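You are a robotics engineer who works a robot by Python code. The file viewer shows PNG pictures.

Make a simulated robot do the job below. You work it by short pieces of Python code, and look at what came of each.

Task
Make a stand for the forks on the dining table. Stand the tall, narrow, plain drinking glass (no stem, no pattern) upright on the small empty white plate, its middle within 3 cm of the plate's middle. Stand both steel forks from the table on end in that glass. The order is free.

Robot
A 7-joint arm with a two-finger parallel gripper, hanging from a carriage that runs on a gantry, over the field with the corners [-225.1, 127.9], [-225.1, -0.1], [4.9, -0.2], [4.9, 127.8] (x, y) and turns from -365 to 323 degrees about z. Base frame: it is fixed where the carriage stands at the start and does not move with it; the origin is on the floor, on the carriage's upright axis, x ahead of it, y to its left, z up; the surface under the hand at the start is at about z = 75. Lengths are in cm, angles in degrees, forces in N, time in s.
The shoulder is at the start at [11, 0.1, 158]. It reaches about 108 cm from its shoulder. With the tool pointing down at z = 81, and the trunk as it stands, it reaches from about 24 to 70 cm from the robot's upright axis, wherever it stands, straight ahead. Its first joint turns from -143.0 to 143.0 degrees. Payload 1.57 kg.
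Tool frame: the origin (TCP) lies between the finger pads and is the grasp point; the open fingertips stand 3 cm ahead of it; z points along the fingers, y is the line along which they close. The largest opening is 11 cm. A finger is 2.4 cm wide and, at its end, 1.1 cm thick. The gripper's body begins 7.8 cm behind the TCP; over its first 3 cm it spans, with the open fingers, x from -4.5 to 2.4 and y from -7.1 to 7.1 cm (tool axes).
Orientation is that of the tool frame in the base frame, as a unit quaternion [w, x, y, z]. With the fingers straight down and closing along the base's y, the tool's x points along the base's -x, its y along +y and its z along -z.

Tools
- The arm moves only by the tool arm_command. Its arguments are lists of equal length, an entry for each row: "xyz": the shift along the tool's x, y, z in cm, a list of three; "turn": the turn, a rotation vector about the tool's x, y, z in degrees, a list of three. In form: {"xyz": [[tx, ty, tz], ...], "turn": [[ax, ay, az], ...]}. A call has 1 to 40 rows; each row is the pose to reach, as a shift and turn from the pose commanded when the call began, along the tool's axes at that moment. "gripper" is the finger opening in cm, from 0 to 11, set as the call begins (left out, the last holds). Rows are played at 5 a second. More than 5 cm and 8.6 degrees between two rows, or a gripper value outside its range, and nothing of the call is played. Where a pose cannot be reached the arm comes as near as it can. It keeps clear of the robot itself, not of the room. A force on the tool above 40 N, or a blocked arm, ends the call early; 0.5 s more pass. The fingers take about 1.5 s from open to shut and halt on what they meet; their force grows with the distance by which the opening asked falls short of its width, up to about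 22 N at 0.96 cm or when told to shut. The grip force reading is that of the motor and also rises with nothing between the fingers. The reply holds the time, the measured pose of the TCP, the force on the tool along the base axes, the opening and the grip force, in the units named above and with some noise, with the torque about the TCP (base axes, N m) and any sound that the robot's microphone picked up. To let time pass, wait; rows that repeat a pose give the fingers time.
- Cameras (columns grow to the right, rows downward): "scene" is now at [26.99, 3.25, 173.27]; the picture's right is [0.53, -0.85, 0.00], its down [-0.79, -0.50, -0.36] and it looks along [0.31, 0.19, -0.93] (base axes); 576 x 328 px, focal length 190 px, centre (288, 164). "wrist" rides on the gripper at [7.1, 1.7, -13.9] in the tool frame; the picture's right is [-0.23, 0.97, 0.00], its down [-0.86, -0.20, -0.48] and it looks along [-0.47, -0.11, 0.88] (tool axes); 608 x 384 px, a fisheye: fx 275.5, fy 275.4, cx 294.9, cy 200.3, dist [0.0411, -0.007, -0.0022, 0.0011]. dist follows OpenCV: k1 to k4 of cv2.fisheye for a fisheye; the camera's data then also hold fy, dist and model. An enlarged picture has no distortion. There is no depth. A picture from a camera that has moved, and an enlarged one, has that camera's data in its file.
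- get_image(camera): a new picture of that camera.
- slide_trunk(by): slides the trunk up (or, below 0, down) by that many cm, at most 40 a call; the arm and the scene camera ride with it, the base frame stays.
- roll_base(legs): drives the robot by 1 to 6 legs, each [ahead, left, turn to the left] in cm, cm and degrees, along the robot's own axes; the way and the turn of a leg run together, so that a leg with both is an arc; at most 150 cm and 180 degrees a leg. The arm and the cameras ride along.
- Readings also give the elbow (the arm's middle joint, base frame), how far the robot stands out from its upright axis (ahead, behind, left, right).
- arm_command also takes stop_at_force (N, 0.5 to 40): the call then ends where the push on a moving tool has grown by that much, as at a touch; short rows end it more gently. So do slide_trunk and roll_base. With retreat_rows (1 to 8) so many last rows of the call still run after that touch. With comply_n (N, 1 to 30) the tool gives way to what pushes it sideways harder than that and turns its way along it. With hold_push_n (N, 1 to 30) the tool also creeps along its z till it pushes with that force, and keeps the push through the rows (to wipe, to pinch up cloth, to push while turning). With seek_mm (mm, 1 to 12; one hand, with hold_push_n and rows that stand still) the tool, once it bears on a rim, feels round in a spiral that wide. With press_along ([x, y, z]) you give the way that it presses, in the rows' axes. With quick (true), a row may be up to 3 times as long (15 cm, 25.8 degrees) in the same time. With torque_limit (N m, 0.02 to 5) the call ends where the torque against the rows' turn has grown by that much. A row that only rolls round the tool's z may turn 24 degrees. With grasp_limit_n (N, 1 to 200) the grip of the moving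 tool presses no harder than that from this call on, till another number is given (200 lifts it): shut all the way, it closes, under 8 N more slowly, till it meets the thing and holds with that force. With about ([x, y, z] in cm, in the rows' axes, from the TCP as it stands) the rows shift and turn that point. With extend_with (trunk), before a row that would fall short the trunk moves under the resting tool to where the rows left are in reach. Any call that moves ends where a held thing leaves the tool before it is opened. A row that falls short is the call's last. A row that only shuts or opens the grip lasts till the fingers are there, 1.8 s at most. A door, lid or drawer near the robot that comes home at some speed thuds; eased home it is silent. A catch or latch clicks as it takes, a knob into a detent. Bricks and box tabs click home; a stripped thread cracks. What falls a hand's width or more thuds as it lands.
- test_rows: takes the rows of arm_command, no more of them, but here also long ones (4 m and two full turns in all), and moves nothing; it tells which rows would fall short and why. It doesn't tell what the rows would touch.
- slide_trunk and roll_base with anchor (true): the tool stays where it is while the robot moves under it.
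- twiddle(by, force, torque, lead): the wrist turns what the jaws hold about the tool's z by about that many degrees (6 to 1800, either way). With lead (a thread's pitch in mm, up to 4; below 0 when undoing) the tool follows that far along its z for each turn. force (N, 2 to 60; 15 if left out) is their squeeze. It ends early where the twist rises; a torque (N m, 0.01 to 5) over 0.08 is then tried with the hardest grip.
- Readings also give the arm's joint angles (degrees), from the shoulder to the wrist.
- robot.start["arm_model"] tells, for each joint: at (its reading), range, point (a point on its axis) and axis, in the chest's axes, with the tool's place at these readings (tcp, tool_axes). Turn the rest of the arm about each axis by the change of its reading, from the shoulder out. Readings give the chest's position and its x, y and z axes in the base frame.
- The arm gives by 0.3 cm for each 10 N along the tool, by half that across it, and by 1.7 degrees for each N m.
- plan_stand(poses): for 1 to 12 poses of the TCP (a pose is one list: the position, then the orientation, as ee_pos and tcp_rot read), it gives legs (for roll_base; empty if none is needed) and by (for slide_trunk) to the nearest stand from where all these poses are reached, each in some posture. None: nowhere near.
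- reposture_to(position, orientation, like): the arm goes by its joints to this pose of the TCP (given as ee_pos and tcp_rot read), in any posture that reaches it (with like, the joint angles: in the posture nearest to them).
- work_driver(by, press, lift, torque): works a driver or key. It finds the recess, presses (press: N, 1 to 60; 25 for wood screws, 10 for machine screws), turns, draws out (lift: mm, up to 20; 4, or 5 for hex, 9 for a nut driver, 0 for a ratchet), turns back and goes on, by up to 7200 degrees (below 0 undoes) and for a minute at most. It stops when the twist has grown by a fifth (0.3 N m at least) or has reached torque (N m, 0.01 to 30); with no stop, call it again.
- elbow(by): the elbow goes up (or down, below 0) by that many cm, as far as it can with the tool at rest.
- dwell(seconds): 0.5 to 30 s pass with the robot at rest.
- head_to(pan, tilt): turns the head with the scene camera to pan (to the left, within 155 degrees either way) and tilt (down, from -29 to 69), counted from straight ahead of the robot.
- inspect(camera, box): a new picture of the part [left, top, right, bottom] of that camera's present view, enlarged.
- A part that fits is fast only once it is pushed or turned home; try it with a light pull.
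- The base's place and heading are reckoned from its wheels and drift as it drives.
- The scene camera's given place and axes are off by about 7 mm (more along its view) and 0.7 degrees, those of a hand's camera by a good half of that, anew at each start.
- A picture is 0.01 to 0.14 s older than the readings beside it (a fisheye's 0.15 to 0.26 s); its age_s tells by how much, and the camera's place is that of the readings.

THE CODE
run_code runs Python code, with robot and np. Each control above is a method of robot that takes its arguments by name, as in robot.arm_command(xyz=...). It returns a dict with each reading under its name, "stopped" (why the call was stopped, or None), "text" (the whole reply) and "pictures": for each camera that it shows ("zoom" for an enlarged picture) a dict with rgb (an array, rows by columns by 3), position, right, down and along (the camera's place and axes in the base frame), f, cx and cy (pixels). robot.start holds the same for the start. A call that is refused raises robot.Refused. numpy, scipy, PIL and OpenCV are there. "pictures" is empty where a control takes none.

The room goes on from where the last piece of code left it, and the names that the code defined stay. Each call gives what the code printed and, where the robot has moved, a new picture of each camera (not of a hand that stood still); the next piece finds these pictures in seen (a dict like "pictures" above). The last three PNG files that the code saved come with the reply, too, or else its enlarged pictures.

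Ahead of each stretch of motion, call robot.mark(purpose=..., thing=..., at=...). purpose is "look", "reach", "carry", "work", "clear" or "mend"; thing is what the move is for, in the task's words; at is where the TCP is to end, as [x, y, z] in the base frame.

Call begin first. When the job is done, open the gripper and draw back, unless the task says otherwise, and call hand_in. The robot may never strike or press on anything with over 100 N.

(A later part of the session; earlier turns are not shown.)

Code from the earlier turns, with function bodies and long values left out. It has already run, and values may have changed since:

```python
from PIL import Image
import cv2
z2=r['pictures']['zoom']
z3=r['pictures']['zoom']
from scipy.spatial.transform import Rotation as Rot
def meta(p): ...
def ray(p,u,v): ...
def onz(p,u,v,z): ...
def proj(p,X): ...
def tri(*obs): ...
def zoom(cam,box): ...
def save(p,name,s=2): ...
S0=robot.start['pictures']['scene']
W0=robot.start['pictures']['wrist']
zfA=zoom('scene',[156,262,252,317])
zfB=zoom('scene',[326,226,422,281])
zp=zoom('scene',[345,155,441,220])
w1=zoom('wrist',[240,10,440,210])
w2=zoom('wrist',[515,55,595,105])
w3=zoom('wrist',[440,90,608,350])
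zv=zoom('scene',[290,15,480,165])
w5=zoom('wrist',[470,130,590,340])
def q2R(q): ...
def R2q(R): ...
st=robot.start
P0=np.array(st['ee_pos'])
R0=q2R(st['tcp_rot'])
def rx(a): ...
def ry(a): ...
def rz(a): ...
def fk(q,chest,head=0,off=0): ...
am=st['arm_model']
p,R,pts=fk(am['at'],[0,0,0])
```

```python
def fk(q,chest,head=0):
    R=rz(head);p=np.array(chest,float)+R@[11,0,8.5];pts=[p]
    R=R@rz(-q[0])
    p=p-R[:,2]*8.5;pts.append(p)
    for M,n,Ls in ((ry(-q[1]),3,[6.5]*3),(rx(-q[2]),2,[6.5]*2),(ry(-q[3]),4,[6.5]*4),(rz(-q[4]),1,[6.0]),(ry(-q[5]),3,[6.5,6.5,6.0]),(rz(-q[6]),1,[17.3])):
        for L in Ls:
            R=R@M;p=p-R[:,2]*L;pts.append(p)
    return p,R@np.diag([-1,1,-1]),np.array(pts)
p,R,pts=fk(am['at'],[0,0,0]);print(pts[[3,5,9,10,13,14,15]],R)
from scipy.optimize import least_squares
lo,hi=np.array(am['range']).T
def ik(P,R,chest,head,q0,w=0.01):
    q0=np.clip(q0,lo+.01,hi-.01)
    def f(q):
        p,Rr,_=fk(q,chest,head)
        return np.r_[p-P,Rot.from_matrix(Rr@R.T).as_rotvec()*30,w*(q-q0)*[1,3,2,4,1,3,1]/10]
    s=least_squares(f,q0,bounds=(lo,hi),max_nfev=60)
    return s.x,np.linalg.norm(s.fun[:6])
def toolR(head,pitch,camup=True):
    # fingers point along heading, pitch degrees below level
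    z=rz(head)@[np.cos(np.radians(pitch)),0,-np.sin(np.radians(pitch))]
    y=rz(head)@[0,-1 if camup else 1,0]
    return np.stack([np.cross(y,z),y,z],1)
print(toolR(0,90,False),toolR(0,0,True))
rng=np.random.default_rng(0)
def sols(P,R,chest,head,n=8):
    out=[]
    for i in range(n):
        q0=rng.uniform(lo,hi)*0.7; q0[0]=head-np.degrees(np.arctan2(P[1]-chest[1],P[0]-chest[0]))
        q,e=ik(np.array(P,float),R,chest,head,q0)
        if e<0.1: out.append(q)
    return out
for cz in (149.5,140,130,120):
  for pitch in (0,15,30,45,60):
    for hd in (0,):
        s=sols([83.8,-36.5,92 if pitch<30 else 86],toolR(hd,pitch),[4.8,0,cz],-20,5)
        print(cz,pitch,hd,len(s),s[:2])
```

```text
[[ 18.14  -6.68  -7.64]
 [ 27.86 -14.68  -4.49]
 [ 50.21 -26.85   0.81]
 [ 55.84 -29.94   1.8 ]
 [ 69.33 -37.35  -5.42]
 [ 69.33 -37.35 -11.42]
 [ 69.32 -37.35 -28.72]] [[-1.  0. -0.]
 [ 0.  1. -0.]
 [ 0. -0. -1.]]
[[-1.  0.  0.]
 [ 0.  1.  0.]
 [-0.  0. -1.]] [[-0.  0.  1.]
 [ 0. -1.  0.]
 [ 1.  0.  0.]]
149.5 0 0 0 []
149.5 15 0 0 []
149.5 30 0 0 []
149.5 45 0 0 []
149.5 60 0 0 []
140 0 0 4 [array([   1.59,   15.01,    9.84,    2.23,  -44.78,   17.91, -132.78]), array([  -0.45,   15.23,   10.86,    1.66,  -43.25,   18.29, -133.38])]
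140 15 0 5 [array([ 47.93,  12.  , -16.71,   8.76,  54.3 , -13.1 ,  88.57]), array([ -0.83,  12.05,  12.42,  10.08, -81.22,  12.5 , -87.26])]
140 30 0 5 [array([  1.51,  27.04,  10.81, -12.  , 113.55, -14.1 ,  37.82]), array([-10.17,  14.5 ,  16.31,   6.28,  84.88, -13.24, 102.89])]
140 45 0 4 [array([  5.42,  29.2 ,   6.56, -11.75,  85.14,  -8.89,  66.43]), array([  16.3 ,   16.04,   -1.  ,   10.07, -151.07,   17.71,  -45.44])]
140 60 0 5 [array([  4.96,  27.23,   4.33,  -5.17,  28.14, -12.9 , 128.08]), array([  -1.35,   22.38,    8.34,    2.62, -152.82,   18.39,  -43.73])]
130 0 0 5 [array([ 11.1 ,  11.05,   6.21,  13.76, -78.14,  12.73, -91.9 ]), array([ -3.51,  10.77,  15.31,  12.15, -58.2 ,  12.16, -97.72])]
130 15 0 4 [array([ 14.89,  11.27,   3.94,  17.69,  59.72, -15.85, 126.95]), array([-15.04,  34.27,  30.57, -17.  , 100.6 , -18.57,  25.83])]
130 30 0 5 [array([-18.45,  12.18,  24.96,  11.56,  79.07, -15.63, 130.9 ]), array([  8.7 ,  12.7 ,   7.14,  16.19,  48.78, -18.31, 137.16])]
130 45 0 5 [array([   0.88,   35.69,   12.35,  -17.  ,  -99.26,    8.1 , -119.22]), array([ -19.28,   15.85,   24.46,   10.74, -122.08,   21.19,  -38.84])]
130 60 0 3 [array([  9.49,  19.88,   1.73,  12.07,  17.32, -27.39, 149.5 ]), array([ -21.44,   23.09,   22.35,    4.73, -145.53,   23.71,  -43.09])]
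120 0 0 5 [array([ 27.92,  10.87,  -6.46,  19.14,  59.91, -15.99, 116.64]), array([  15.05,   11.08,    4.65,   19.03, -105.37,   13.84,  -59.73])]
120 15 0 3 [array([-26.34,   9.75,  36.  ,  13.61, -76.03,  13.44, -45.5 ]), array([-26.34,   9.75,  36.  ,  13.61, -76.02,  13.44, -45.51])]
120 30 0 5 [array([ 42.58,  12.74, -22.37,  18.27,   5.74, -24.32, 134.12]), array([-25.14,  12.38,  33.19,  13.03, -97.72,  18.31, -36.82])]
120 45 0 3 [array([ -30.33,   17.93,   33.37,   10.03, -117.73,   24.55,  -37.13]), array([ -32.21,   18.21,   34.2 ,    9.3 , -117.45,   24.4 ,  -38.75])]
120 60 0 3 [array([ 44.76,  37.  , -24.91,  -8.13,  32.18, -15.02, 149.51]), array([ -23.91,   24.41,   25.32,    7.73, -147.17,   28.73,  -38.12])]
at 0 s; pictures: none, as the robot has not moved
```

```python
def contour(p,seed,thr):
    g=np.asarray(p['rgb']).min(2);m=(g>thr).astype(np.uint8)
    n,l=cv2.connectedComponents(m);m=(l==l[seed[1],seed[0]]).astype(np.uint8)
    c=max(cv2.findContours(m,cv2.RETR_EXTERNAL,cv2.CHAIN_APPROX_NONE)[0],key=len)[:,0].astype(float);return c
def circ(p,c,z):
    X=np.array([onz(p,u,v,z)[:2] for u,v in c]);A=np.c_[2*X,np.ones(len(X))]
    s=np.linalg.lstsq(A,(X**2).sum(1),rcond=None)[0];r=np.sqrt(s[2]+s[:2]@s[:2])
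    return np.r_[s[:2],r,np.std(np.linalg.norm(X-s[:2],axis=1))]
c1=contour(zp,(375,140),170);c2=contour(w1,(200,490),130)
for z in (76,77,78): print(z,circ(zp,c1,z),circ(w1,c2,z))
zg=zoom('scene',[268,119,322,152]);save(zg,'a.png');print(meta(zg))
from scipy.interpolate import CubicSpline,PchipInterpolator
from scipy.spatial.transform import Slerp
state={'r':robot.start}
def pose():
    r=state['r'];return np.array(r['ee_pos'],float),q2R(r['tcp_rot'])
def path(wps,start=None,v=4.0,w=7.0,acc=0.28):
    P,R=start or pose()
    Ps=np.array([P]+[np.array(a,float) for a,b in wps]);Rs=Rot.from_matrix([R]+[b for a,b in wps])
    d=[max(np.linalg.norm(Ps[i+1]-Ps[i])/v,np.degrees((Rs[i+1]*Rs[i].inv()).magnitude())/w,1e-3) for i in range(len(wps))]
    t=np.r_[0,np.cumsum(d)]
    sp=PchipInterpolator(t,Ps);sl=Slerp(t,Rs)
    tt=np.linspace(0,t[-1],600);pp=sp(tt);rr=sl(tt)
    ds=np.maximum(np.linalg.norm(np.diff(pp,axis=0),axis=1)/v,np.degrees((rr[1:]*rr[:-1].inv()).magnitude())/w)+1e-9
    s=np.r_[0,np.cumsum(ds)];sm=(s[1:]+s[:-1])/2
    vel=np.minimum(1,np.sqrt(2*acc*np.minimum(sm,s[-1]-sm)))
    T=np.r_[0,np.cumsum(ds/vel)];n=max(1,int(np.ceil(T[-1])))
    ti=np.clip(np.interp(np.linspace(0,T[-1],n+1)[1:],T,tt),0,t[-1])
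    return [(sp(a),sl(a).as_matrix()) for a in ti]
def rows(pl,start=None):
    P,R=start or pose()
    return dict(xyz=[(R.T@(a-P)).round(3).tolist() for a,b in pl],turn=[np.degrees(Rot.from_matrix(R.T@b).as_rotvec()).round(3).tolist() for a,b in pl])
def show(r):
    state['r']=r
    print({k:r.get(k) for k in ('stopped','t','ee_pos','tcp_rot','force','ft_torque','opening','grasp_force','joint angles','elbow','chest position')})
    for l in r['text'].split('\n'):
        if l.split(':')[0] not in robot.start: print('  >',l)
    return r
def go(pl,**k): return show(robot.arm_command(**rows(pl),**k))
OBS={'candle':(64.6,-19.75,1.2,101),'bottle':(59,-6.2,3.8,106.5),'vase':(87,4.5,10,103),'twigs':(95,3,21,140),'twigL':(83.5,16,3,108),'twigR':(83,-14,4,111),'wine2':(36.5,-47,4.2,97),'wine1':(39,35,4.2,97),'pg2':(37.7,-19.7,4.2,84),'pg1':(36,4,4.2,89),'jar':(48,1,4.5,88),'table':(70,-6,150,75)}
def handpts(P,R):
    b=[[x,y,z] for x in(-4.5,2.4) for y in(-7.1,0,7.1) for z in(-7.8,-12.5)]+[[9.5,y,z] for y in(-1,4) for z in (-12,-17)]+[[0,y,z] for y in(-7,7) for z in(2,-3)]
    return P+np.array(b)@R.T
def dist(pts,rad,o):
    x,y,r,h=o;a=np.hypot(pts[:,0]-x,pts[:,1]-y)-r;b=pts[:,2]-h
    return (np.where((a>0)&(b>0),np.hypot(a,b),np.maximum(a,b))-rad).min()
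def sim(pl,q=None,cz=None,held=None,every=4):
    q=np.array(state['r']['joint angles'] if q is None else q,float);cz=cz or state['r']['chest position'][2]
    md={k:99 for k in OBS}
    for i,(P,R) in enumerate(pl):
        qn,e=ik(P,R,[0,0,cz],0,q,w=0.1);dq=np.abs((qn-q)*[1,3,2,4,1,3,1]).max();q=qn;pts=fk(q,[0,0,cz])[2]
        for k,o in OBS.items():
            md[k]=min(md[k],dist(pts[:-1],5,o),dist(handpts(P,R),0,o))
            if held is not None: md[k]=min(md[k],dist(P+held[0]@R.T,held[1],o))
        if i%every==0 or i==len(pl)-1 or e>0.2: print(i,P,q.round(0),round(e,2),round(dq))
    print({k:round(float(v),1) for k,v in md.items()});return q
Rg=toolR(15,50,False);G=np.array([72.0,26.7,85.3])
pre=G-Rg[:,2]*13
pl=path([([66,-10,121],toolR(0,72,False)),([62,14,114],toolR(10,57,False)),(pre,Rg)])
q=sim(pl);print(robot.test_rows(**rows(pl))['text'])
q=sim(path([(G,Rg)],start=(pre,Rg)),q)
```

```text
76 [ 84.63 -36.82  10.     0.06] [ 85.17 -36.5   10.02   0.04]
77 [ 84.04 -36.41   9.9    0.06] [ 84.78 -36.48   9.85   0.03]
78 [ 83.44 -36.     9.8    0.06] [ 84.39 -36.46   9.68   0.03]
{'position': array([ 26.99,   3.25, 173.27]), 'right': array([ 0.53, -0.85,  0.  ]), 'down': array([-0.79, -0.5 , -0.36]), 'along': array([ 0.31,  0.19, -0.93]), 'f': 1891.3, 'cx': 218.4, 'cy': 447.3, 'age_s': 0.126}
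0 [ 69.34 -36.68 120.78] [ 48.  35. -11.  -2.   6. -32. -27.] 0.02 7
4 [ 67.98 -24.81 120.96] [ 76.  26. -36.  10. -11. -39. -11.] 0.62 40
5 [ 67.5  -21.   120.98] [ 74.  26. -36.  10. -10. -39.  -8.] 2.86 3
6 [ 67.   -17.19 121.  ] [ 71.  26. -36.  10.  -9. -39.  -5.] 5.02 3
7 [ 66.48 -13.39 121.  ] [ 67.  26. -36.  10. -10. -39.  -2.] 7.06 3
8 [ 65.94  -9.58 121.  ] [ 63.  26. -36.  10. -11. -39.   1.] 8.95 4
9 [ 65.31  -5.81 120.74] [ 59.  25. -36.  11. -14. -39.   1.] 10.59 5
10 [ 64.59  -2.08 120.14] [ 10.  14. -36.  31. -82. -39. -46.] 1.06 81
12 [ 63.14   5.19 118.15] [ -3.  13. -36.  33. -83. -37. -46.] 0.01 7
16 [ 62.14  17.92 110.16] [-18.   6. -35.  33. -68. -30. -34.] 0.0 6
20 [63.54 23.92 97.56] [ -8.   2. -30.  26. -48. -22. -21.] 0.0 6
22 [63.93 24.54 95.26] [ -6.   2. -28.  25. -45. -20. -19.] 0.0 2
{'candle': 18.1, 'bottle': 10.4, 'vase': 13.9, 'twigs': 0.5, 'twigL': 13.7, 'twigR': 13.7, 'wine2': 36.1, 'wine1': 10.0, 'pg2': 39.7, 'pg1': 19.1, 'jar': 17.6, 'table': 18.7}
would fall short: row 5, 6, 7, 8, 9, 10, 11, 12, 13, 14, 15, 16, 17, 18, 19, 20, 21, 22, 23 (row 5: joint 3, 6 at its end (1 is at the shoulder); short by 1.2 cm and 1.0 degrees; another posture of the arm reaches the last pose; with extend_with the robot looks for a place from which the rows are in reach)
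0 [64.29 24.63 94.82] [ -5.   2. -28.  24. -45. -20. -18.] 0.0 2
4 [70.65 26.34 86.97] [  2.   7. -20.  15. -38. -15.   1.] 0.01 10
6 [72.  26.7 85.3] [  2.   8. -18.  13. -37. -14.   7.] 0.0 3
{'candle': 34.7, 'bottle': 17.8, 'vase': 9.8, 'twigs': 5.4, 'twigL': 6.5, 'twigR': 31.1, 'wine2': 50.3, 'wine1': 9.8, 'pg2': 36.0, 'pg1': 18.2, 'jar': 16.9, 'table': 8.8}
at 0 s; pictures: scene, wrist, a.png
```

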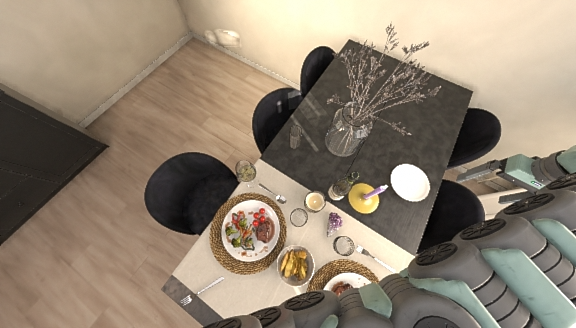

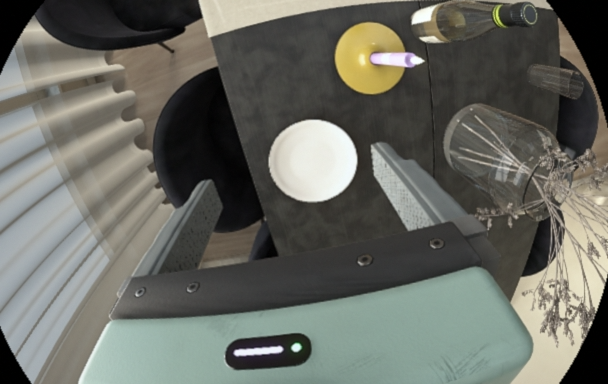

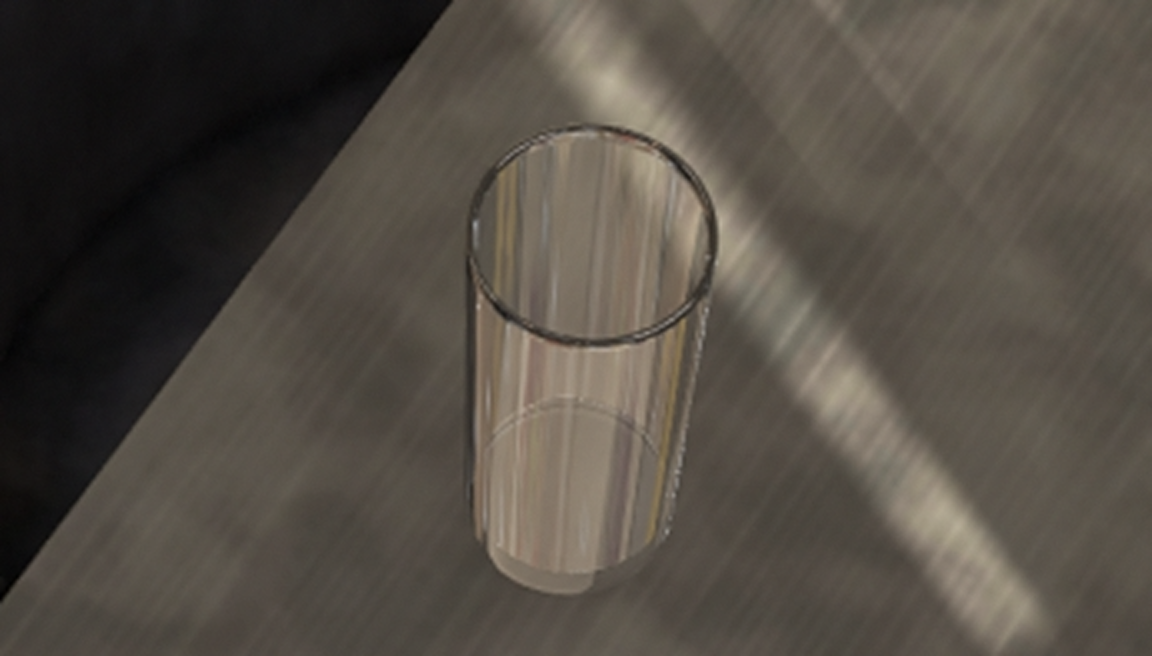

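```python
def nice(P,R,cz,q0,q3=0):
    def f(q):
        p,Rr,_=fk(q,[0,0,cz]);return np.r_[p-P,Rot.from_matrix(Rr@R.T).as_rotvec()*30,0.02*(q[2]-q3)]
    s=least_squares(f,np.clip(q0,lo+.1,hi-.1),bounds=(lo,hi));return s.x,np.linalg.norm(s.fun[:6])
def jsim(qa,qb,cz,held=None,n=10):
    md={k:99 for k in OBS}
    for i,s in enumerate(np.linspace(0,1,3*n+1)):
        P,R,pts=fk(np.array(qa)*(1-s)+np.array(qb)*s,[0,0,cz])
        for k,o in OBS.items():
            md[k]=min(md[k],dist(pts[:-1],5,o),dist(handpts(P,R),0,o))
            if held is not None: md[k]=min(md[k],dist(P+held[0]@R.T,held[1],o))
        if i%3==0: print(P,R[:,2])
    print({k:round(float(v),1) for k,v in md.items()})
rim=np.array([(468,240),(485,170),(530,134),(590,123),(655,142),(700,187),(718,245),(700,303),(660,335),(595,348),(530,331),(485,291)])/2
for z in (88.5,89.3,90): print(z,circ(zg,rim,z))
for tgt in ([58,22,110],[56,21,112],[60,23,104]):
    qb,e=nice(np.array(tgt,float),toolR(15,55,False),149.5,[-25,5,0,25,0,-25,0]);print(qb,e)
    jsim(am['at'],qb,149.5)
```

```text
88.5 [72.51 27.07  3.3   0.08]
89.3 [72.09 26.84  3.27  0.08]
90 [71.71 26.65  3.24  0.08]
[-34.42   4.66 -10.74  36.12 -35.44 -39.   -10.  ] 0.01649722681704016
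[ 69.32 -37.35 120.78] [-0. -0. -1.]
[ 75.79 -30.19 118.88] [ 0.06 -0.05 -1.  ]
[ 80.54 -21.86 117.2 ] [ 0.14 -0.09 -0.99]
[ 83.29 -12.94 115.75] [ 0.22 -0.09 -0.97]
[ 83.94  -4.06 114.51] [ 0.3  -0.08 -0.95]
[ 82.6    4.15 113.44] [ 0.37 -0.05 -0.93]
[ 79.53  11.18 112.51] [ 0.43 -0.01 -0.9 ]
[ 75.1   16.64 111.69] [ 0.48  0.04 -0.88]
[ 69.75  20.31 110.97] [ 0.51  0.08 -0.86]
[ 63.9   22.08 110.39] [ 0.54  0.12 -0.84]
[ 58.    22.   109.99] [ 0.55  0.15 -0.82]
{'candle': 18.4, 'bottle': 17.4, 'vase': 7.1, 'twigs': -11.3, 'twigL': 2.2, 'twigR': 2.5, 'wine2': 36.0, 'wine1': 18.8, 'pg2': 39.3, 'pg1': 23.5, 'jar': 25.3, 'table': 33.3}
[-37.49   6.75 -27.12  37.   -67.36 -34.03 -31.58] 0.3054803667999972
[ 69.32 -37.35 120.78] [-0. -0. -1.]
[ 77.43 -29.23 120.04] [ 0.08 -0.12 -0.99]
[ 83.66 -18.79 120.12] [ 0.22 -0.18 -0.96]
[ 87.14  -7.15 120.89] [ 0.36 -0.18 -0.91]
[ 87.56   4.22 122.08] [ 0.49 -0.13 -0.86]
[ 85.26  13.95 123.26] [ 0.59 -0.05 -0.81]
[ 80.99  21.07 123.84] [ 0.65  0.04 -0.76]
[ 75.57  25.17 123.25] [ 0.67  0.11 -0.73]
[ 69.56  26.33 121.04] [ 0.66  0.15 -0.73]
[ 63.15  24.88 117.14] [ 0.62  0.16 -0.77]
[ 56.2   21.14 111.94] [ 0.55  0.14 -0.82]
{'candle': 19.3, 'bottle': 17.5, 'vase': 13.5, 'twigs': -16.4, 'twigL': 10.1, 'twigR': 5.4, 'wine2': 36.0, 'wine1': 19.0, 'pg2': 44.8, 'pg1': 29.1, 'jar': 25.9, 'table': 35.3}
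[-30.74   3.25  -0.    33.36  -9.47 -36.33   9.9 ] 8.52173505831114e-13
[ 69.32 -37.35 120.78] [-0. -0. -1.]
[ 75.17 -30.86 117.87] [ 0.07 -0.01 -1.  ]
[ 79.34 -23.7  114.97] [ 0.13 -0.01 -0.99]
[ 81.78 -16.25 112.17] [ 0.19 -0.   -0.98]
[ 82.52  -8.82 109.56] [ 0.25  0.   -0.97]
[ 81.66  -1.71 107.26] [ 0.3   0.01 -0.95]
[ 79.36   4.85 105.37] [ 0.35  0.02 -0.94]
[ 75.83  10.7  104.03] [ 0.41  0.04 -0.91]
[ 71.28  15.71 103.31] [ 0.46  0.06 -0.89]
[ 65.93  19.82 103.29] [ 0.51  0.1  -0.86]
[ 60.  23. 104.] [ 0.55  0.15 -0.82]
{'candle': 17.6, 'bottle': 10.1, 'vase': -0.6, 'twigs': -9.7, 'twigL': 2.9, 'twigR': -3.0, 'wine2': 36.0, 'wine1': 14.6, 'pg2': 32.9, 'pg1': 18.6, 'jar': 22.3, 'table': 26.3}
at 0 s; pictures: none, as the robot has not moved
```

```python
A=[(345,372),(440,450),(512,470),(500,430),(500,355),(420,305),(395,495),(590,235),(590,350),(352,170),(430,155),(495,112),(530,195),(650,270)]
B=[(990,85),(1040,150),(1110,100),(810,160),(790,100),(790,55),(1030,335),(1110,320),(1190,380),(1190,445)]
for a in A:
    for b in B:
        X,e=tri((zv,a[0]/2,a[1]/2),(w5,b[0]/2,b[1]/2))
        if e[0]<0.55: print(a,b,X,e[0])
for tgt,hd,pt in (([69,-28,115],-10,50),([69,-24,114],-10,45),([68,-20,113],-5,45)):
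    Rm=toolR(hd,pt,False)
    qb,e=nice(np.array(tgt,float),Rm,149.5,[25,5,0,25,0,-25,0]);print(qb,e)
    jsim(am['at'],qb,149.5,n=5)
Rg=toolR(15,45,False);pre=G-Rg[:,2]*14
pl=path([([68,-4,112.5],toolR(0,45,False)),([64,14,108],toolR(10,45,False)),(pre,Rg)],start=(np.array(tgt,float),Rm))
q=sim(pl,qb,every=2)
```

```text
(345, 372) (1110, 100) [ 83.61  16.49 106.79] 0.35
(440, 450) (990, 85) [ 78.88   4.7  109.16] 0.06
(512, 470) (990, 85) [ 76.59  -1.42 113.23] 0.25
(512, 470) (810, 160) [ 82.05  -1.83 107.84] 0.5
(500, 430) (1040, 150) [ 79.77   1.11 113.89] 0.17
(395, 495) (790, 55) [80.23  6.56 97.89] 0.06
(590, 350) (1030, 335) [ 86.69  -1.82 118.52] 0.01
(590, 350) (1110, 320) [ 84.8   -1.65 119.92] 0.24
(430, 155) (1190, 445) [104.3   19.76 115.55] 0.15
[ 33.65  10.78   0.    29.39  16.1  -37.19 -12.49] 2.031577721860937e-14
[ 69.32 -37.35 120.78] [-0. -0. -1.]
[ 74.03 -36.46 118.47] [ 0.17  0.02 -0.99]
[ 76.03 -35.56 116.63] [ 0.32  0.02 -0.95]
[ 75.56 -34.22 115.31] [ 0.45 -0.01 -0.9 ]
[ 73.05 -31.86 114.71] [ 0.55 -0.06 -0.83]
[ 69. -28. 115.] [ 0.63 -0.11 -0.77]
{'candle': 13.8, 'bottle': 16.7, 'vase': 22.7, 'twigs': 12.8, 'twigL': 36.6, 'twigR': 9.6, 'wine2': 29.7, 'wine1': 42.8, 'pg2': 28.8, 'pg1': 26.4, 'jar': 29.3, 'table': 37.5}
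[ 29.86   8.12   0.    31.28  14.45 -35.25 -10.32] 4.102120090350714e-13
[ 69.32 -37.35 120.78] [-0. -0. -1.]
[ 74.87 -35.87 117.67] [ 0.19  0.01 -0.98]
[ 77.25 -34.27 115.21] [ 0.35  0.   -0.94]
[ 76.71 -32.14 113.58] [ 0.49 -0.03 -0.87]
[ 73.77 -28.88 113.08] [ 0.6  -0.08 -0.8 ]
[ 69. -24. 114.] [ 0.7  -0.12 -0.71]
{'candle': 13.1, 'bottle': 12.4, 'vase': 19.3, 'twigs': 10.0, 'twigL': 32.7, 'twigR': 6.6, 'wine2': 30.3, 'wine1': 40.0, 'pg2': 26.8, 'pg1': 23.7, 'jar': 26.8, 'table': 35.0}
[ 28.32   6.73   0.    32.5   17.01 -35.64 -11.86] 4.359771187656405e-12
[ 69.32 -37.35 120.78] [-0. -0. -1.]
[ 75.14 -35.16 117.29] [ 0.19  0.03 -0.98]
[ 77.52 -32.78 114.5 ] [ 0.36  0.03 -0.93]
[ 76.75 -29.84 112.63] [ 0.5   0.   -0.87]
[ 73.37 -25.74 112.03] [ 0.61 -0.04 -0.79]
[ 68. -20. 113.] [ 0.7  -0.06 -0.71]
{'candle': 12.6, 'bottle': 10.5, 'vase': 16.8, 'twigs': 8.3, 'twigL': 29.3, 'twigR': 5.0, 'wine2': 30.6, 'wine1': 38.9, 'pg2': 26.2, 'pg1': 22.3, 'jar': 26.1, 'table': 33.9}
0 [ 68.   -19.35 113.  ] [ 28.   7.   0.  33.  17. -36. -11.] 0.0 1
2 [ 68.   -14.98 112.94] [ 22.   6.   0.  34.  14. -36.  -9.] 0.0 3
4 [ 68.    -7.51 112.68] [ 12.   5.   1.  35.  10. -36.  -4.] 0.0 5
6 [ 67.61   0.11 112.08] [  2.   4.   2.  35.   6. -36.   1.] 0.0 5
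8 [ 65.77   7.37 110.5 ] [ -8.   3.   2.  36.   2. -35.   5.] 0.0 5
10 [ 63.95  14.3  107.84] [-19.   2.   3.  35.  -2. -34.   9.] 0.0 5
12 [ 63.01  19.83 102.71] [-27.   1.   3.  33.  -6. -30.  14.] 0.0 6
14 [62.54 23.13 97.3 ] [-32.   1.   2.  30.  -9. -26.  17.] 0.0 5
16 [62.44 24.14 95.2 ] [-33.   1.   2.  28.  -9. -25.  19.] 0.0 1
{'candle': 11.0, 'bottle': 7.3, 'vase': 11.0, 'twigs': 4.6, 'twigL': 13.8, 'twigR': 9.1, 'wine2': 31.6, 'wine1': 9.1, 'pg2': 26.2, 'pg1': 15.2, 'jar': 16.4, 'table': 18.8}
at 0 s; pictures: none, as the robot has not moved
```

```python
print('wine1',onz(w2,975/2,295/2,75.3))
Pm=np.array([68.5,-30,114.]);Rm=toolR(-10,48,False)
qb,e=nice(Pm,Rm,149.5,[25,5,0,25,0,-25,0]);print(qb,e)
robot.mark(purpose='reach',thing='tall narrow plain drinking glass',at=G.tolist())
show(robot.reposture_to(position=Pm.tolist(),orientation=R2q(Rm),like=qb.tolist()))
pl=path([([67.5,-5,113],toolR(0,45,False)),([64,14,108.5],toolR(10,45,False)),(pre,Rg)])
t=robot.test_rows(**rows(pl))['text'];print(t)
if state['r']['joint angles'][3]>15 and 'fall short' not in t:
    r=go(pl)
```

```text
wine1 [41.33 34.   75.3 ]
[ 36.47  10.28   0.    28.97  18.17 -35.67 -14.82] 4.413929558265168e-14
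Traceback (most recent call last):
  File "code10", line 6, in <module>
    show(robot.reposture_to(position=Pm.tolist(),orientation=R2q(Rm),like=qb.tolist()))
         ~~~~~~~~~~~~~~~~~~^^^^^^^^^^^^^^^^^^^^^^^^^^^^^^^^^^^^^^^^^^^^^^^^^^^^^^^^^^^
Refused: it found no way there; nothing moved
at 0 s; pictures: scene, wrist
```

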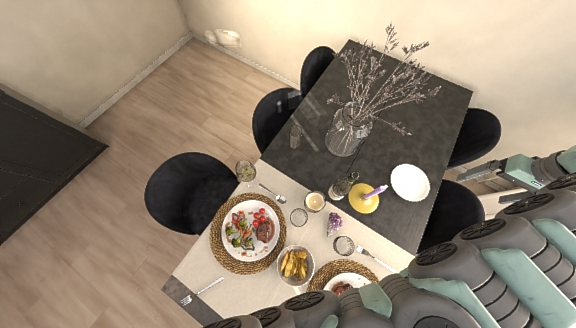

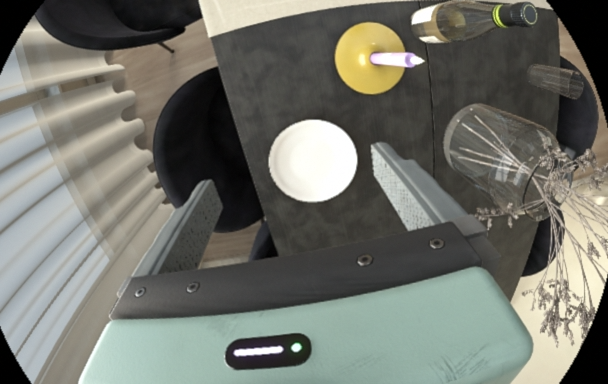

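```python
print(robot.test_rows(**rows(path([(Pm,Rm)])))['text'])
tail=[([67.5,-5,113],toolR(0,45,False)),([64,14,108.5],toolR(10,45,False)),(pre,Rg)]
qa=np.array(am['at'])
for qe in ([33,10.3,0,29,16,-35.7,-12],[38,10.3,-5,29,10,-35.7,-15],[33,9,0,29,16,-32,-12]):
    wp=[fk(qa+(np.array(qe)-qa)*s,[0,0,149.5])[:2] for s in (0.15,0.3,0.5,0.75,1)]
    pl=path(wp+tail);print(len(pl),wp[-1][0],robot.test_rows(**rows(pl))['text'])
print(robot.plan_stand(poses=[list(Pm)+R2q(Rm)]))
```

```text
every row is in reach
25 [ 69.83 -27.61 113.92] every row is in reach
26 [ 69.48 -29.43 114.87] every row is in reach
26 [ 70.96 -28.27 113.9 ] every row is in reach
{'stopped': None, 'text': 'legs: []\nby: 0.0', 'legs': [], 'by': 0.0, 'pictures': {}}
at 0 s; pictures: scene, wrist
```

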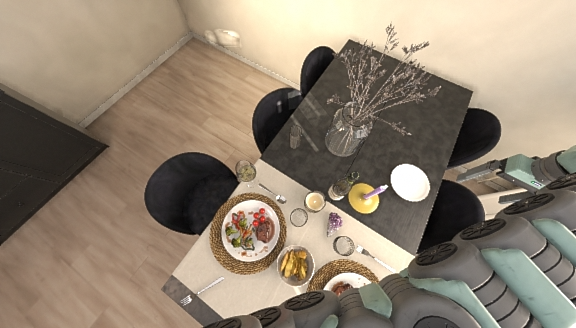

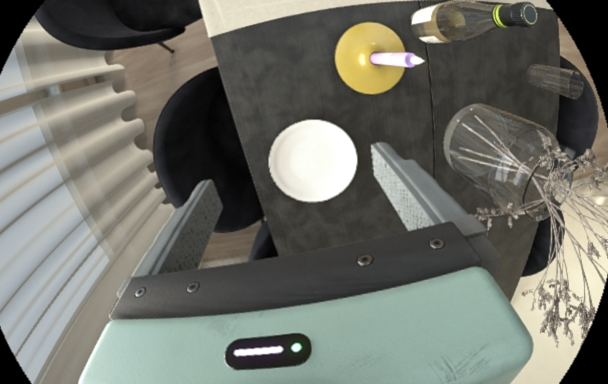

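```python
OBS['wine1']=(41.3,34.5,4.2,97.5)
pl=path([([71.5,-34.5,116.5],toolR(-5,66,False)),([69,-28,114],Rm)]+tail)
q=sim(pl)
t=robot.test_rows(**rows(pl))['text'];print(t)
if 'every row' in t:
    robot.mark(purpose='reach',thing='tall narrow plain drinking glass',at=G.tolist())
    r=go(pl)
    W1=robot.get_image(camera='wrist')['pictures']['wrist']
    uv=proj(W1,[[72,26.7,89.3],[72,26.7,75]]);print(uv)
    c=uv.mean(0);wg=zoom('wrist',[c[0]-120,max(0,c[1]-110),c[0]+120,c[1]+130]);save(wg,'a.png');print(meta(wg))
```

```text
0 [ 69.66 -37.35 120.52] [ 46.  35.  -9.  -1.   5. -32. -28.] 0.01 4
4 [ 71.49 -34.81 116.76] [ 88.  33. -36.  -0.  14. -24. -12.] 0.1 14
8 [ 68.58 -24.02 113.71] [ 45.   8. -36.  29. -46. -32. -53.] 0.01 9
12 [ 67.78  -8.4  113.21] [ 15.   6. -36.  34. -53. -30. -54.] 0.0 7
16 [ 65.43   6.88 111.02] [ -8.   5. -36.  35. -56. -27. -46.] 0.0 5
20 [ 63.07  19.76 103.2 ] [-14.   1. -34.  31. -50. -22. -33.] 0.01 7
24 [62.44 24.14 95.2 ] [ -7.  -1. -30.  26. -43. -18. -25.] 0.0 2
{'candle': 11.4, 'bottle': 6.9, 'vase': 11.4, 'twigs': 5.0, 'twigL': 14.6, 'twigR': 8.6, 'wine2': 30.1, 'wine1': 7.6, 'pg2': 33.6, 'pg1': 17.0, 'jar': 16.4, 'table': 18.8}
every row is in reach
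{'stopped': None, 't': 6.0, 'ee_pos': [62.64, 24.36, 95.3], 'tcp_rot': [0.38, -0.118, 0.916, 0.048], 'force': [0.2, -0.3, 1.4], 'ft_torque': [0.0, 0.02, -0.01], 'opening': 11.0, 'grasp_force': 0.0, 'joint angles': [-9.0, -0.2, -28.2, 26.1, -41.8, -18.2, -21.8], 'elbow': [22.27, 20.0, 114.29], 'chest position': [-0.02, 0.24, 149.54]}
  > joints allow a turn about the tool's z of: [200.0, -230.0]
[[299.37 166.44]
 [279.56  61.23]]
{'position': array([47.86, 22.26, 99.98]), 'right': array([-0.09,  0.98,  0.16]), 'down': array([ 0.3 , -0.12,  0.94]), 'along': array([ 0.95,  0.14, -0.29]), 'f': 546.9, 'cx': 321.1, 'cy': 510.1, 'age_s': 0.182}
at 6 s; pictures: scene, wrist, a.png
```

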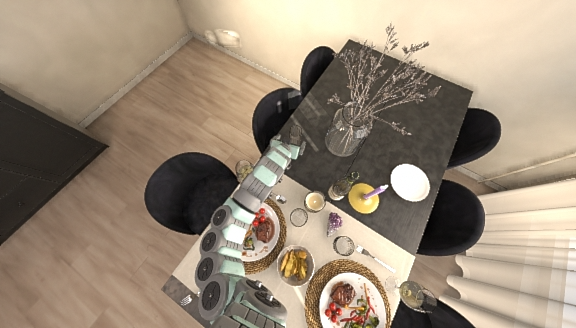

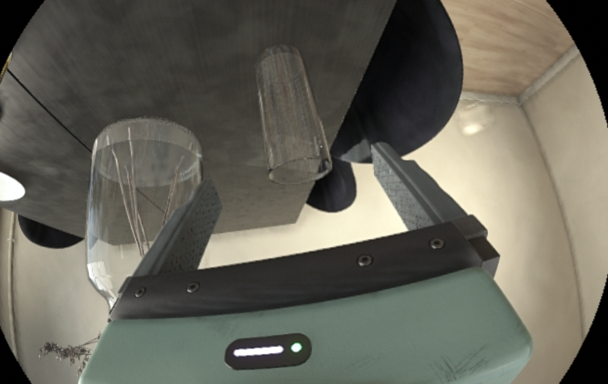

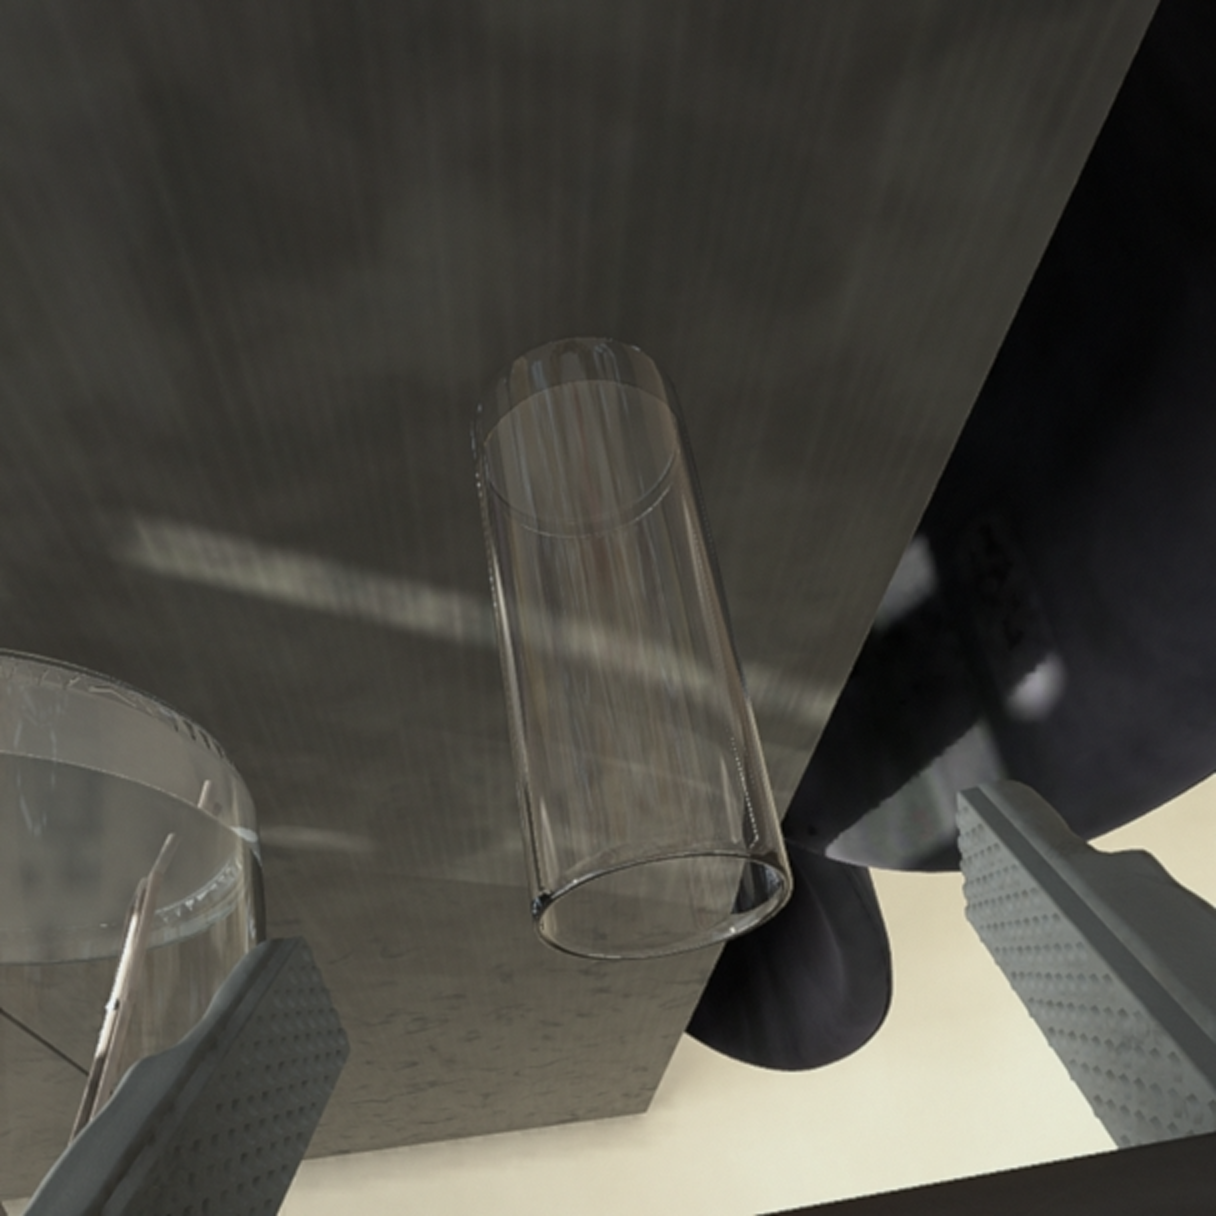

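```python
rimw=np.array([(532,918),(548,892),(600,865),(660,852),(720,849),(770,858),(793,882),(775,914),(730,940),(670,956),(615,960),(560,949)])/2
for z in (88.8,89.1,89.4,89.7): print(z,circ(wg,rimw,z),circ(zg,rim,z))
fl=np.array([(484,458),(505,413),(550,386),(600,380),(650,396),(676,435),(668,470),(630,510),(580,524),(530,516),(495,490)])/2
for z in (75.5,76,76.5,77): print('floor',z,circ(wg,fl,z))
def ring(c,r,z,n=60):
    a=np.linspace(0,2*np.pi,n);return np.c_[c[0]+r*np.cos(a),c[1]+r*np.sin(a),np.full(n,z)]
def overlay(p,sets,name,s=2):
    im=cv2.resize(np.asarray(p['rgb']),None,fx=s,fy=s,interpolation=cv2.INTER_CUBIC).copy()
    for X,col in zip(sets,[(255,0,0),(0,255,0),(0,128,255),(255,255,0),(255,0,255)]*3):
        for u,v in proj(p,X)*s+(s-1)/2:
            if abs(u)<1e4 and abs(v)<1e4: cv2.circle(im,(int(round(u)),int(round(v))),1,col,-1)
    Image.fromarray(im).save(name)
overlay(wg,[ring((72.2,26.8),3.2,89.2),ring((72.2,26.8),2.7,75)],'a.png')
zB=zoom('scene',[290,215,460,328]);save(zB,'b.png')
wv=zoom('wrist',[0,100,200,384]);save(wv,'c.png')
```

```text
88.8 [74.78 27.17  3.6   0.09] [72.35 26.98  3.29  0.08]
89.1 [74.06 27.04  3.5   0.09] [72.19 26.9   3.28  0.08]
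89.4 [73.34 26.9   3.41  0.09] [72.03 26.81  3.27  0.08]
89.7 [72.61 26.77  3.31  0.09] [71.87 26.73  3.25  0.08]
floor 75.5 [72.76 26.8   2.67  0.06]
floor 76 [72.25 26.7   2.62  0.06]
floor 76.5 [71.74 26.61  2.56  0.06]
floor 77 [71.23 26.52  2.51  0.06]
at 6 s; pictures: a.png, b.png, c.png
```

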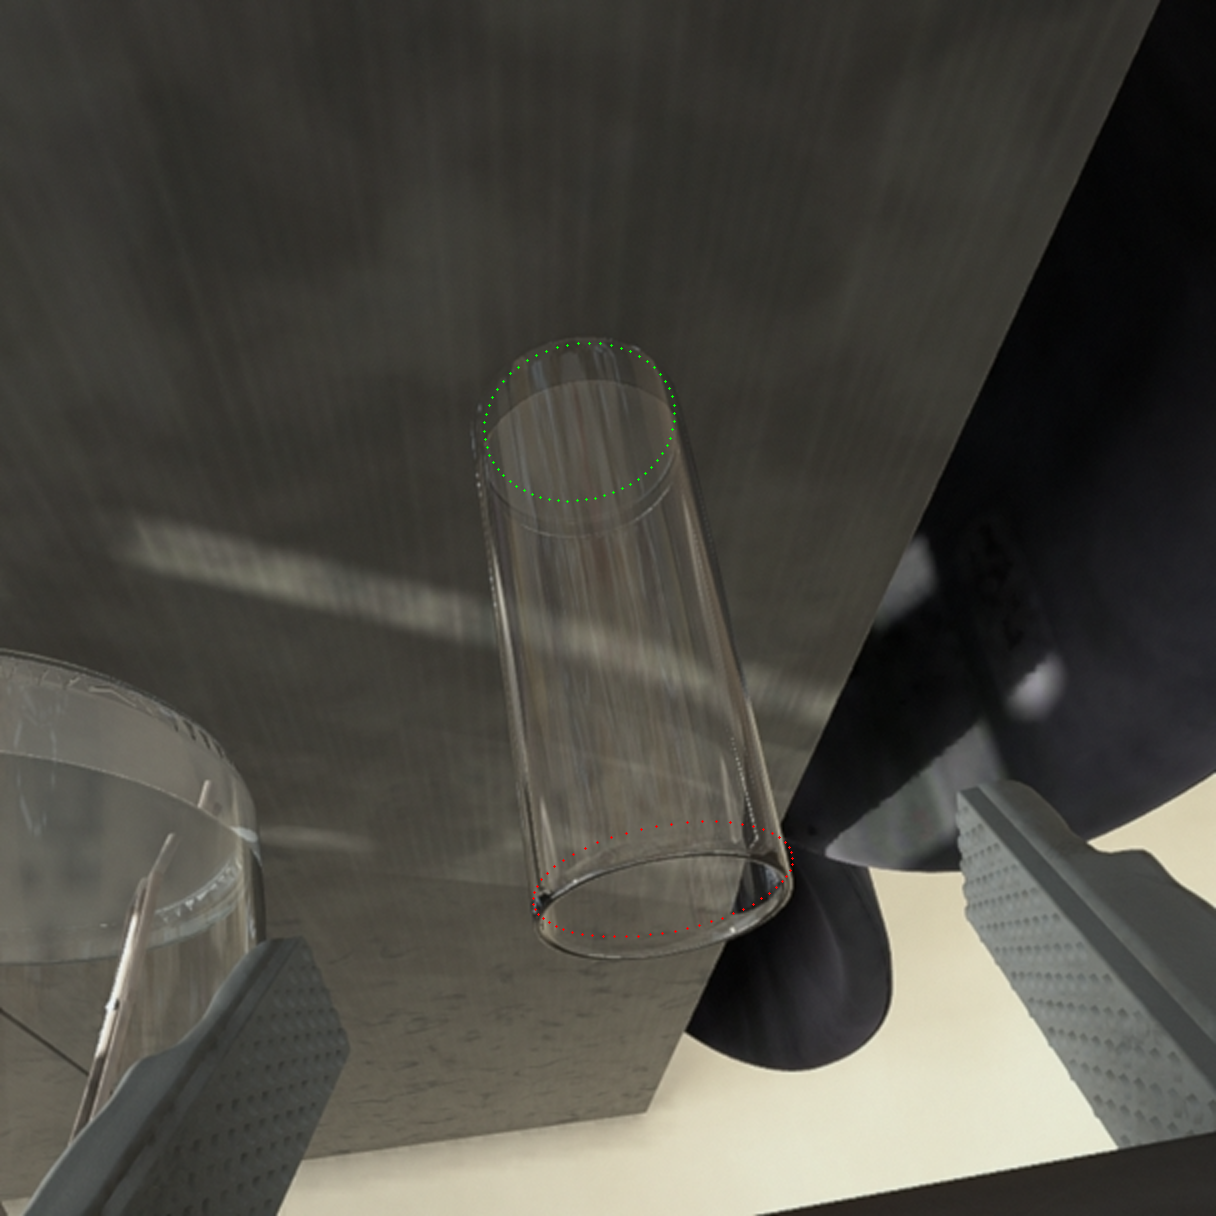

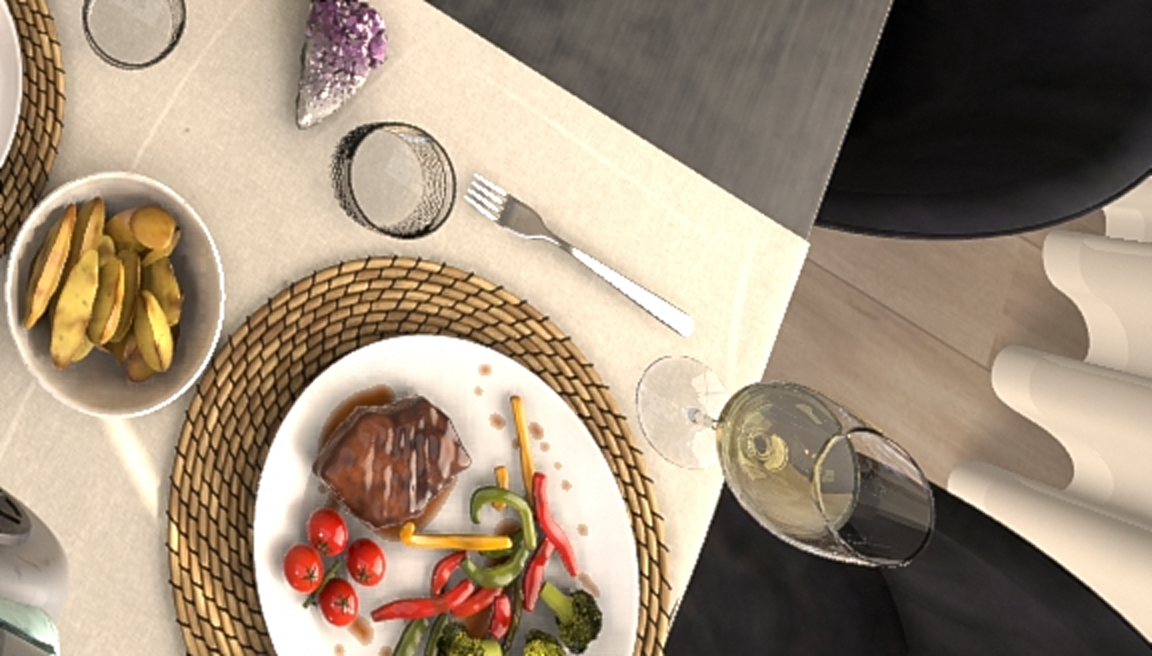

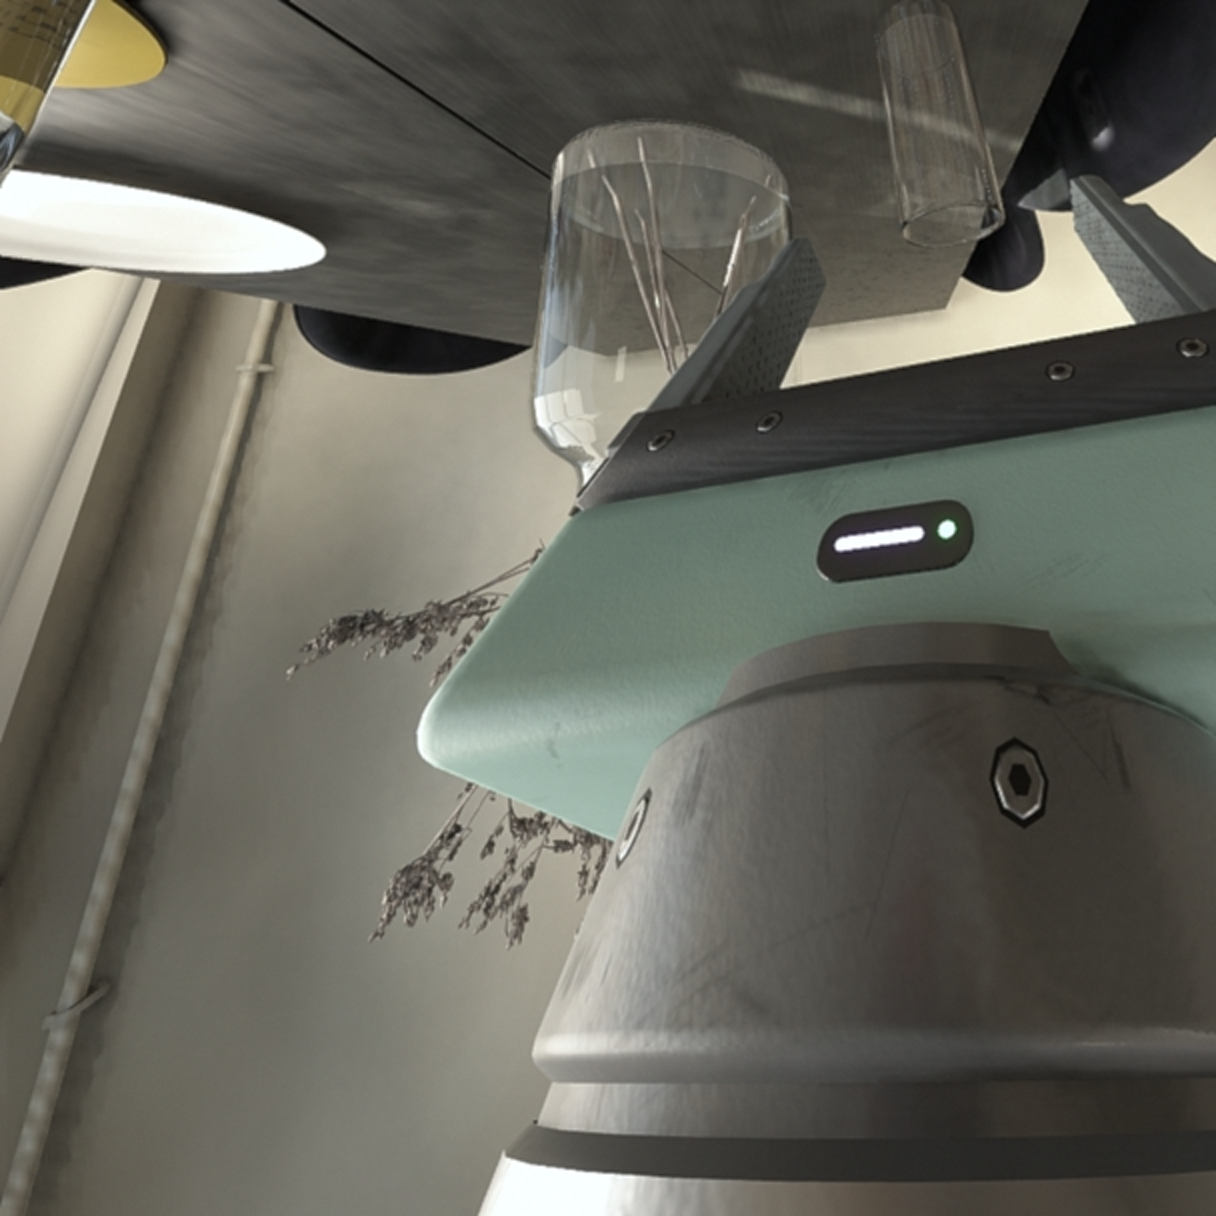

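```python
rr=[robot.get_image(camera='wrist') for i in range(4)]
print(rr[0].keys());print([x.get('ee_pos') for x in rr],[x['pictures']['wrist']['position'] for x in rr])
print('wine2',tri((zB,873/2,497/2),(w3,393/2,125/2)),onz(zB,688/2,412/2,75.3))
G=np.array([72.1,26.7,85.5])
pl=path([(G,Rg)],v=3)
t=robot.test_rows(**rows(pl))['text'];print(t)
if 'every row' in t:
    robot.mark(purpose='reach',thing='tall narrow plain drinking glass',at=G.tolist())
    r=go(pl)
    if not r['stopped']:
        r=show(robot.arm_command(xyz=[[0,0,0]],turn=[[0,0,0]],gripper=0,grasp_limit_n=16))
```

```text
dict_keys(['stopped', 'text', 'taken', 'pictures'])
[None, None, None, None] [array([47.86, 22.26, 99.98]), array([47.86, 22.26, 99.98]), array([47.86, 22.26, 99.98]), array([47.86, 22.26, 99.98])]
wine2 (array([ 35.29, -47.48,  95.25]), [0.18, 0.18]) [ 35.21 -47.08  75.3 ]
every row is in reach
{'stopped': None, 't': 8.3, 'ee_pos': [71.9, 26.49, 85.38], 'tcp_rot': [0.379, -0.121, 0.916, 0.051], 'force': [-0.2, -0.2, 0.1], 'ft_torque': [0.02, -0.02, -0.04], 'opening': 11.0, 'grasp_force': 0.0, 'joint angles': [7.0, 6.7, -20.3, 12.6, -41.9, -11.4, 4.9], 'elbow': [33.41, 15.4, 110.44], 'chest position': [-0.03, 0.24, 149.54]}
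  > joints allow a turn about the tool's z of: [160.0, -180.0]
{'stopped': None, 't': 12.1, 'ee_pos': [71.89, 26.54, 85.38], 'tcp_rot': [0.377, -0.12, 0.917, 0.051], 'force': [-0.1, -0.3, 0.3], 'ft_torque': [-0.01, 0.0, -0.02], 'opening': 0.06, 'grasp_force': 0.0, 'joint angles': [6.8, 6.7, -20.2, 12.6, -42.0, -11.4, 5.3], 'elbow': [33.41, 15.4, 110.44], 'chest position': [-0.03, 0.24, 149.54]}
  > mean force: [-0.31, -0.13, 0.06]
  > joints allow a turn about the tool's z of: [160.0, -180.0]
at 12 s; pictures: scene, wrist
```

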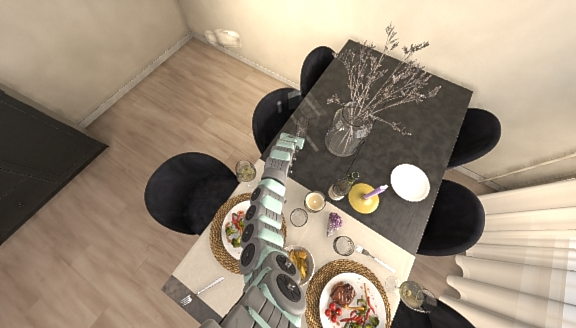

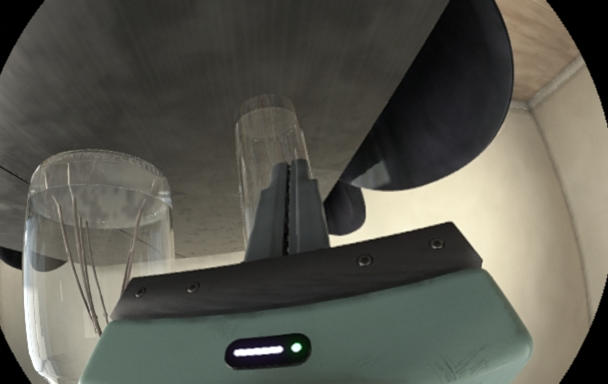

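```python
print(r['text'])
wg2=zoom('wrist',[150,50,400,300]);overlay(wg2,[ring((72.1,26.7),3.25,89.9),ring((72.1,26.7),2.6,76.15)],'a.png');print(meta(wg2))
zg2=zoom('scene',[262,105,342,160]);overlay(zg2,[ring((71.8,26.7),3.25,89.9),ring((71.8,26.7),2.6,76.15)],'b.png')
```

```text
t: 12.1
ee_pos: [71.89, 26.54, 85.38]
tcp_rot: [0.377, -0.12, 0.917, 0.051]
force: [-0.1, -0.3, 0.3]
mean force: [-0.31, -0.13, 0.06]
ft_torque: [-0.01, 0.0, -0.02]
opening: 0.06
grasp_force: 0.0
joint angles: [6.8, 6.7, -20.2, 12.6, -42.0, -11.4, 5.3]
elbow: [33.41, 15.4, 110.44]
joints allow a turn about the tool's z of: [160.0, -180.0]
trunk travel left (down, up): [-43.3, 16.2]
robot x, y, heading: [-0.09, -0.21, -0.2]
stands out: [75.0, 14.0, 31.0, 10.0]
chest position: [-0.03, 0.24, 149.54]
chest axes: [[1.0, 0.0, 0.0], [0.0, 1.0, 0.0], [0.0, 0.0, 1.0]]
head pan, tilt: [32.1, 68.8]
{'position': array([57.25, 24.44, 90.34]), 'right': array([-0.1 ,  0.98,  0.16]), 'down': array([ 0.31, -0.12,  0.94]), 'along': array([ 0.94,  0.14, -0.3 ]), 'f': 564.1, 'cx': 359.5, 'cy': 373.9, 'age_s': 0.199}
at 12 s; pictures: a.png, b.png
```

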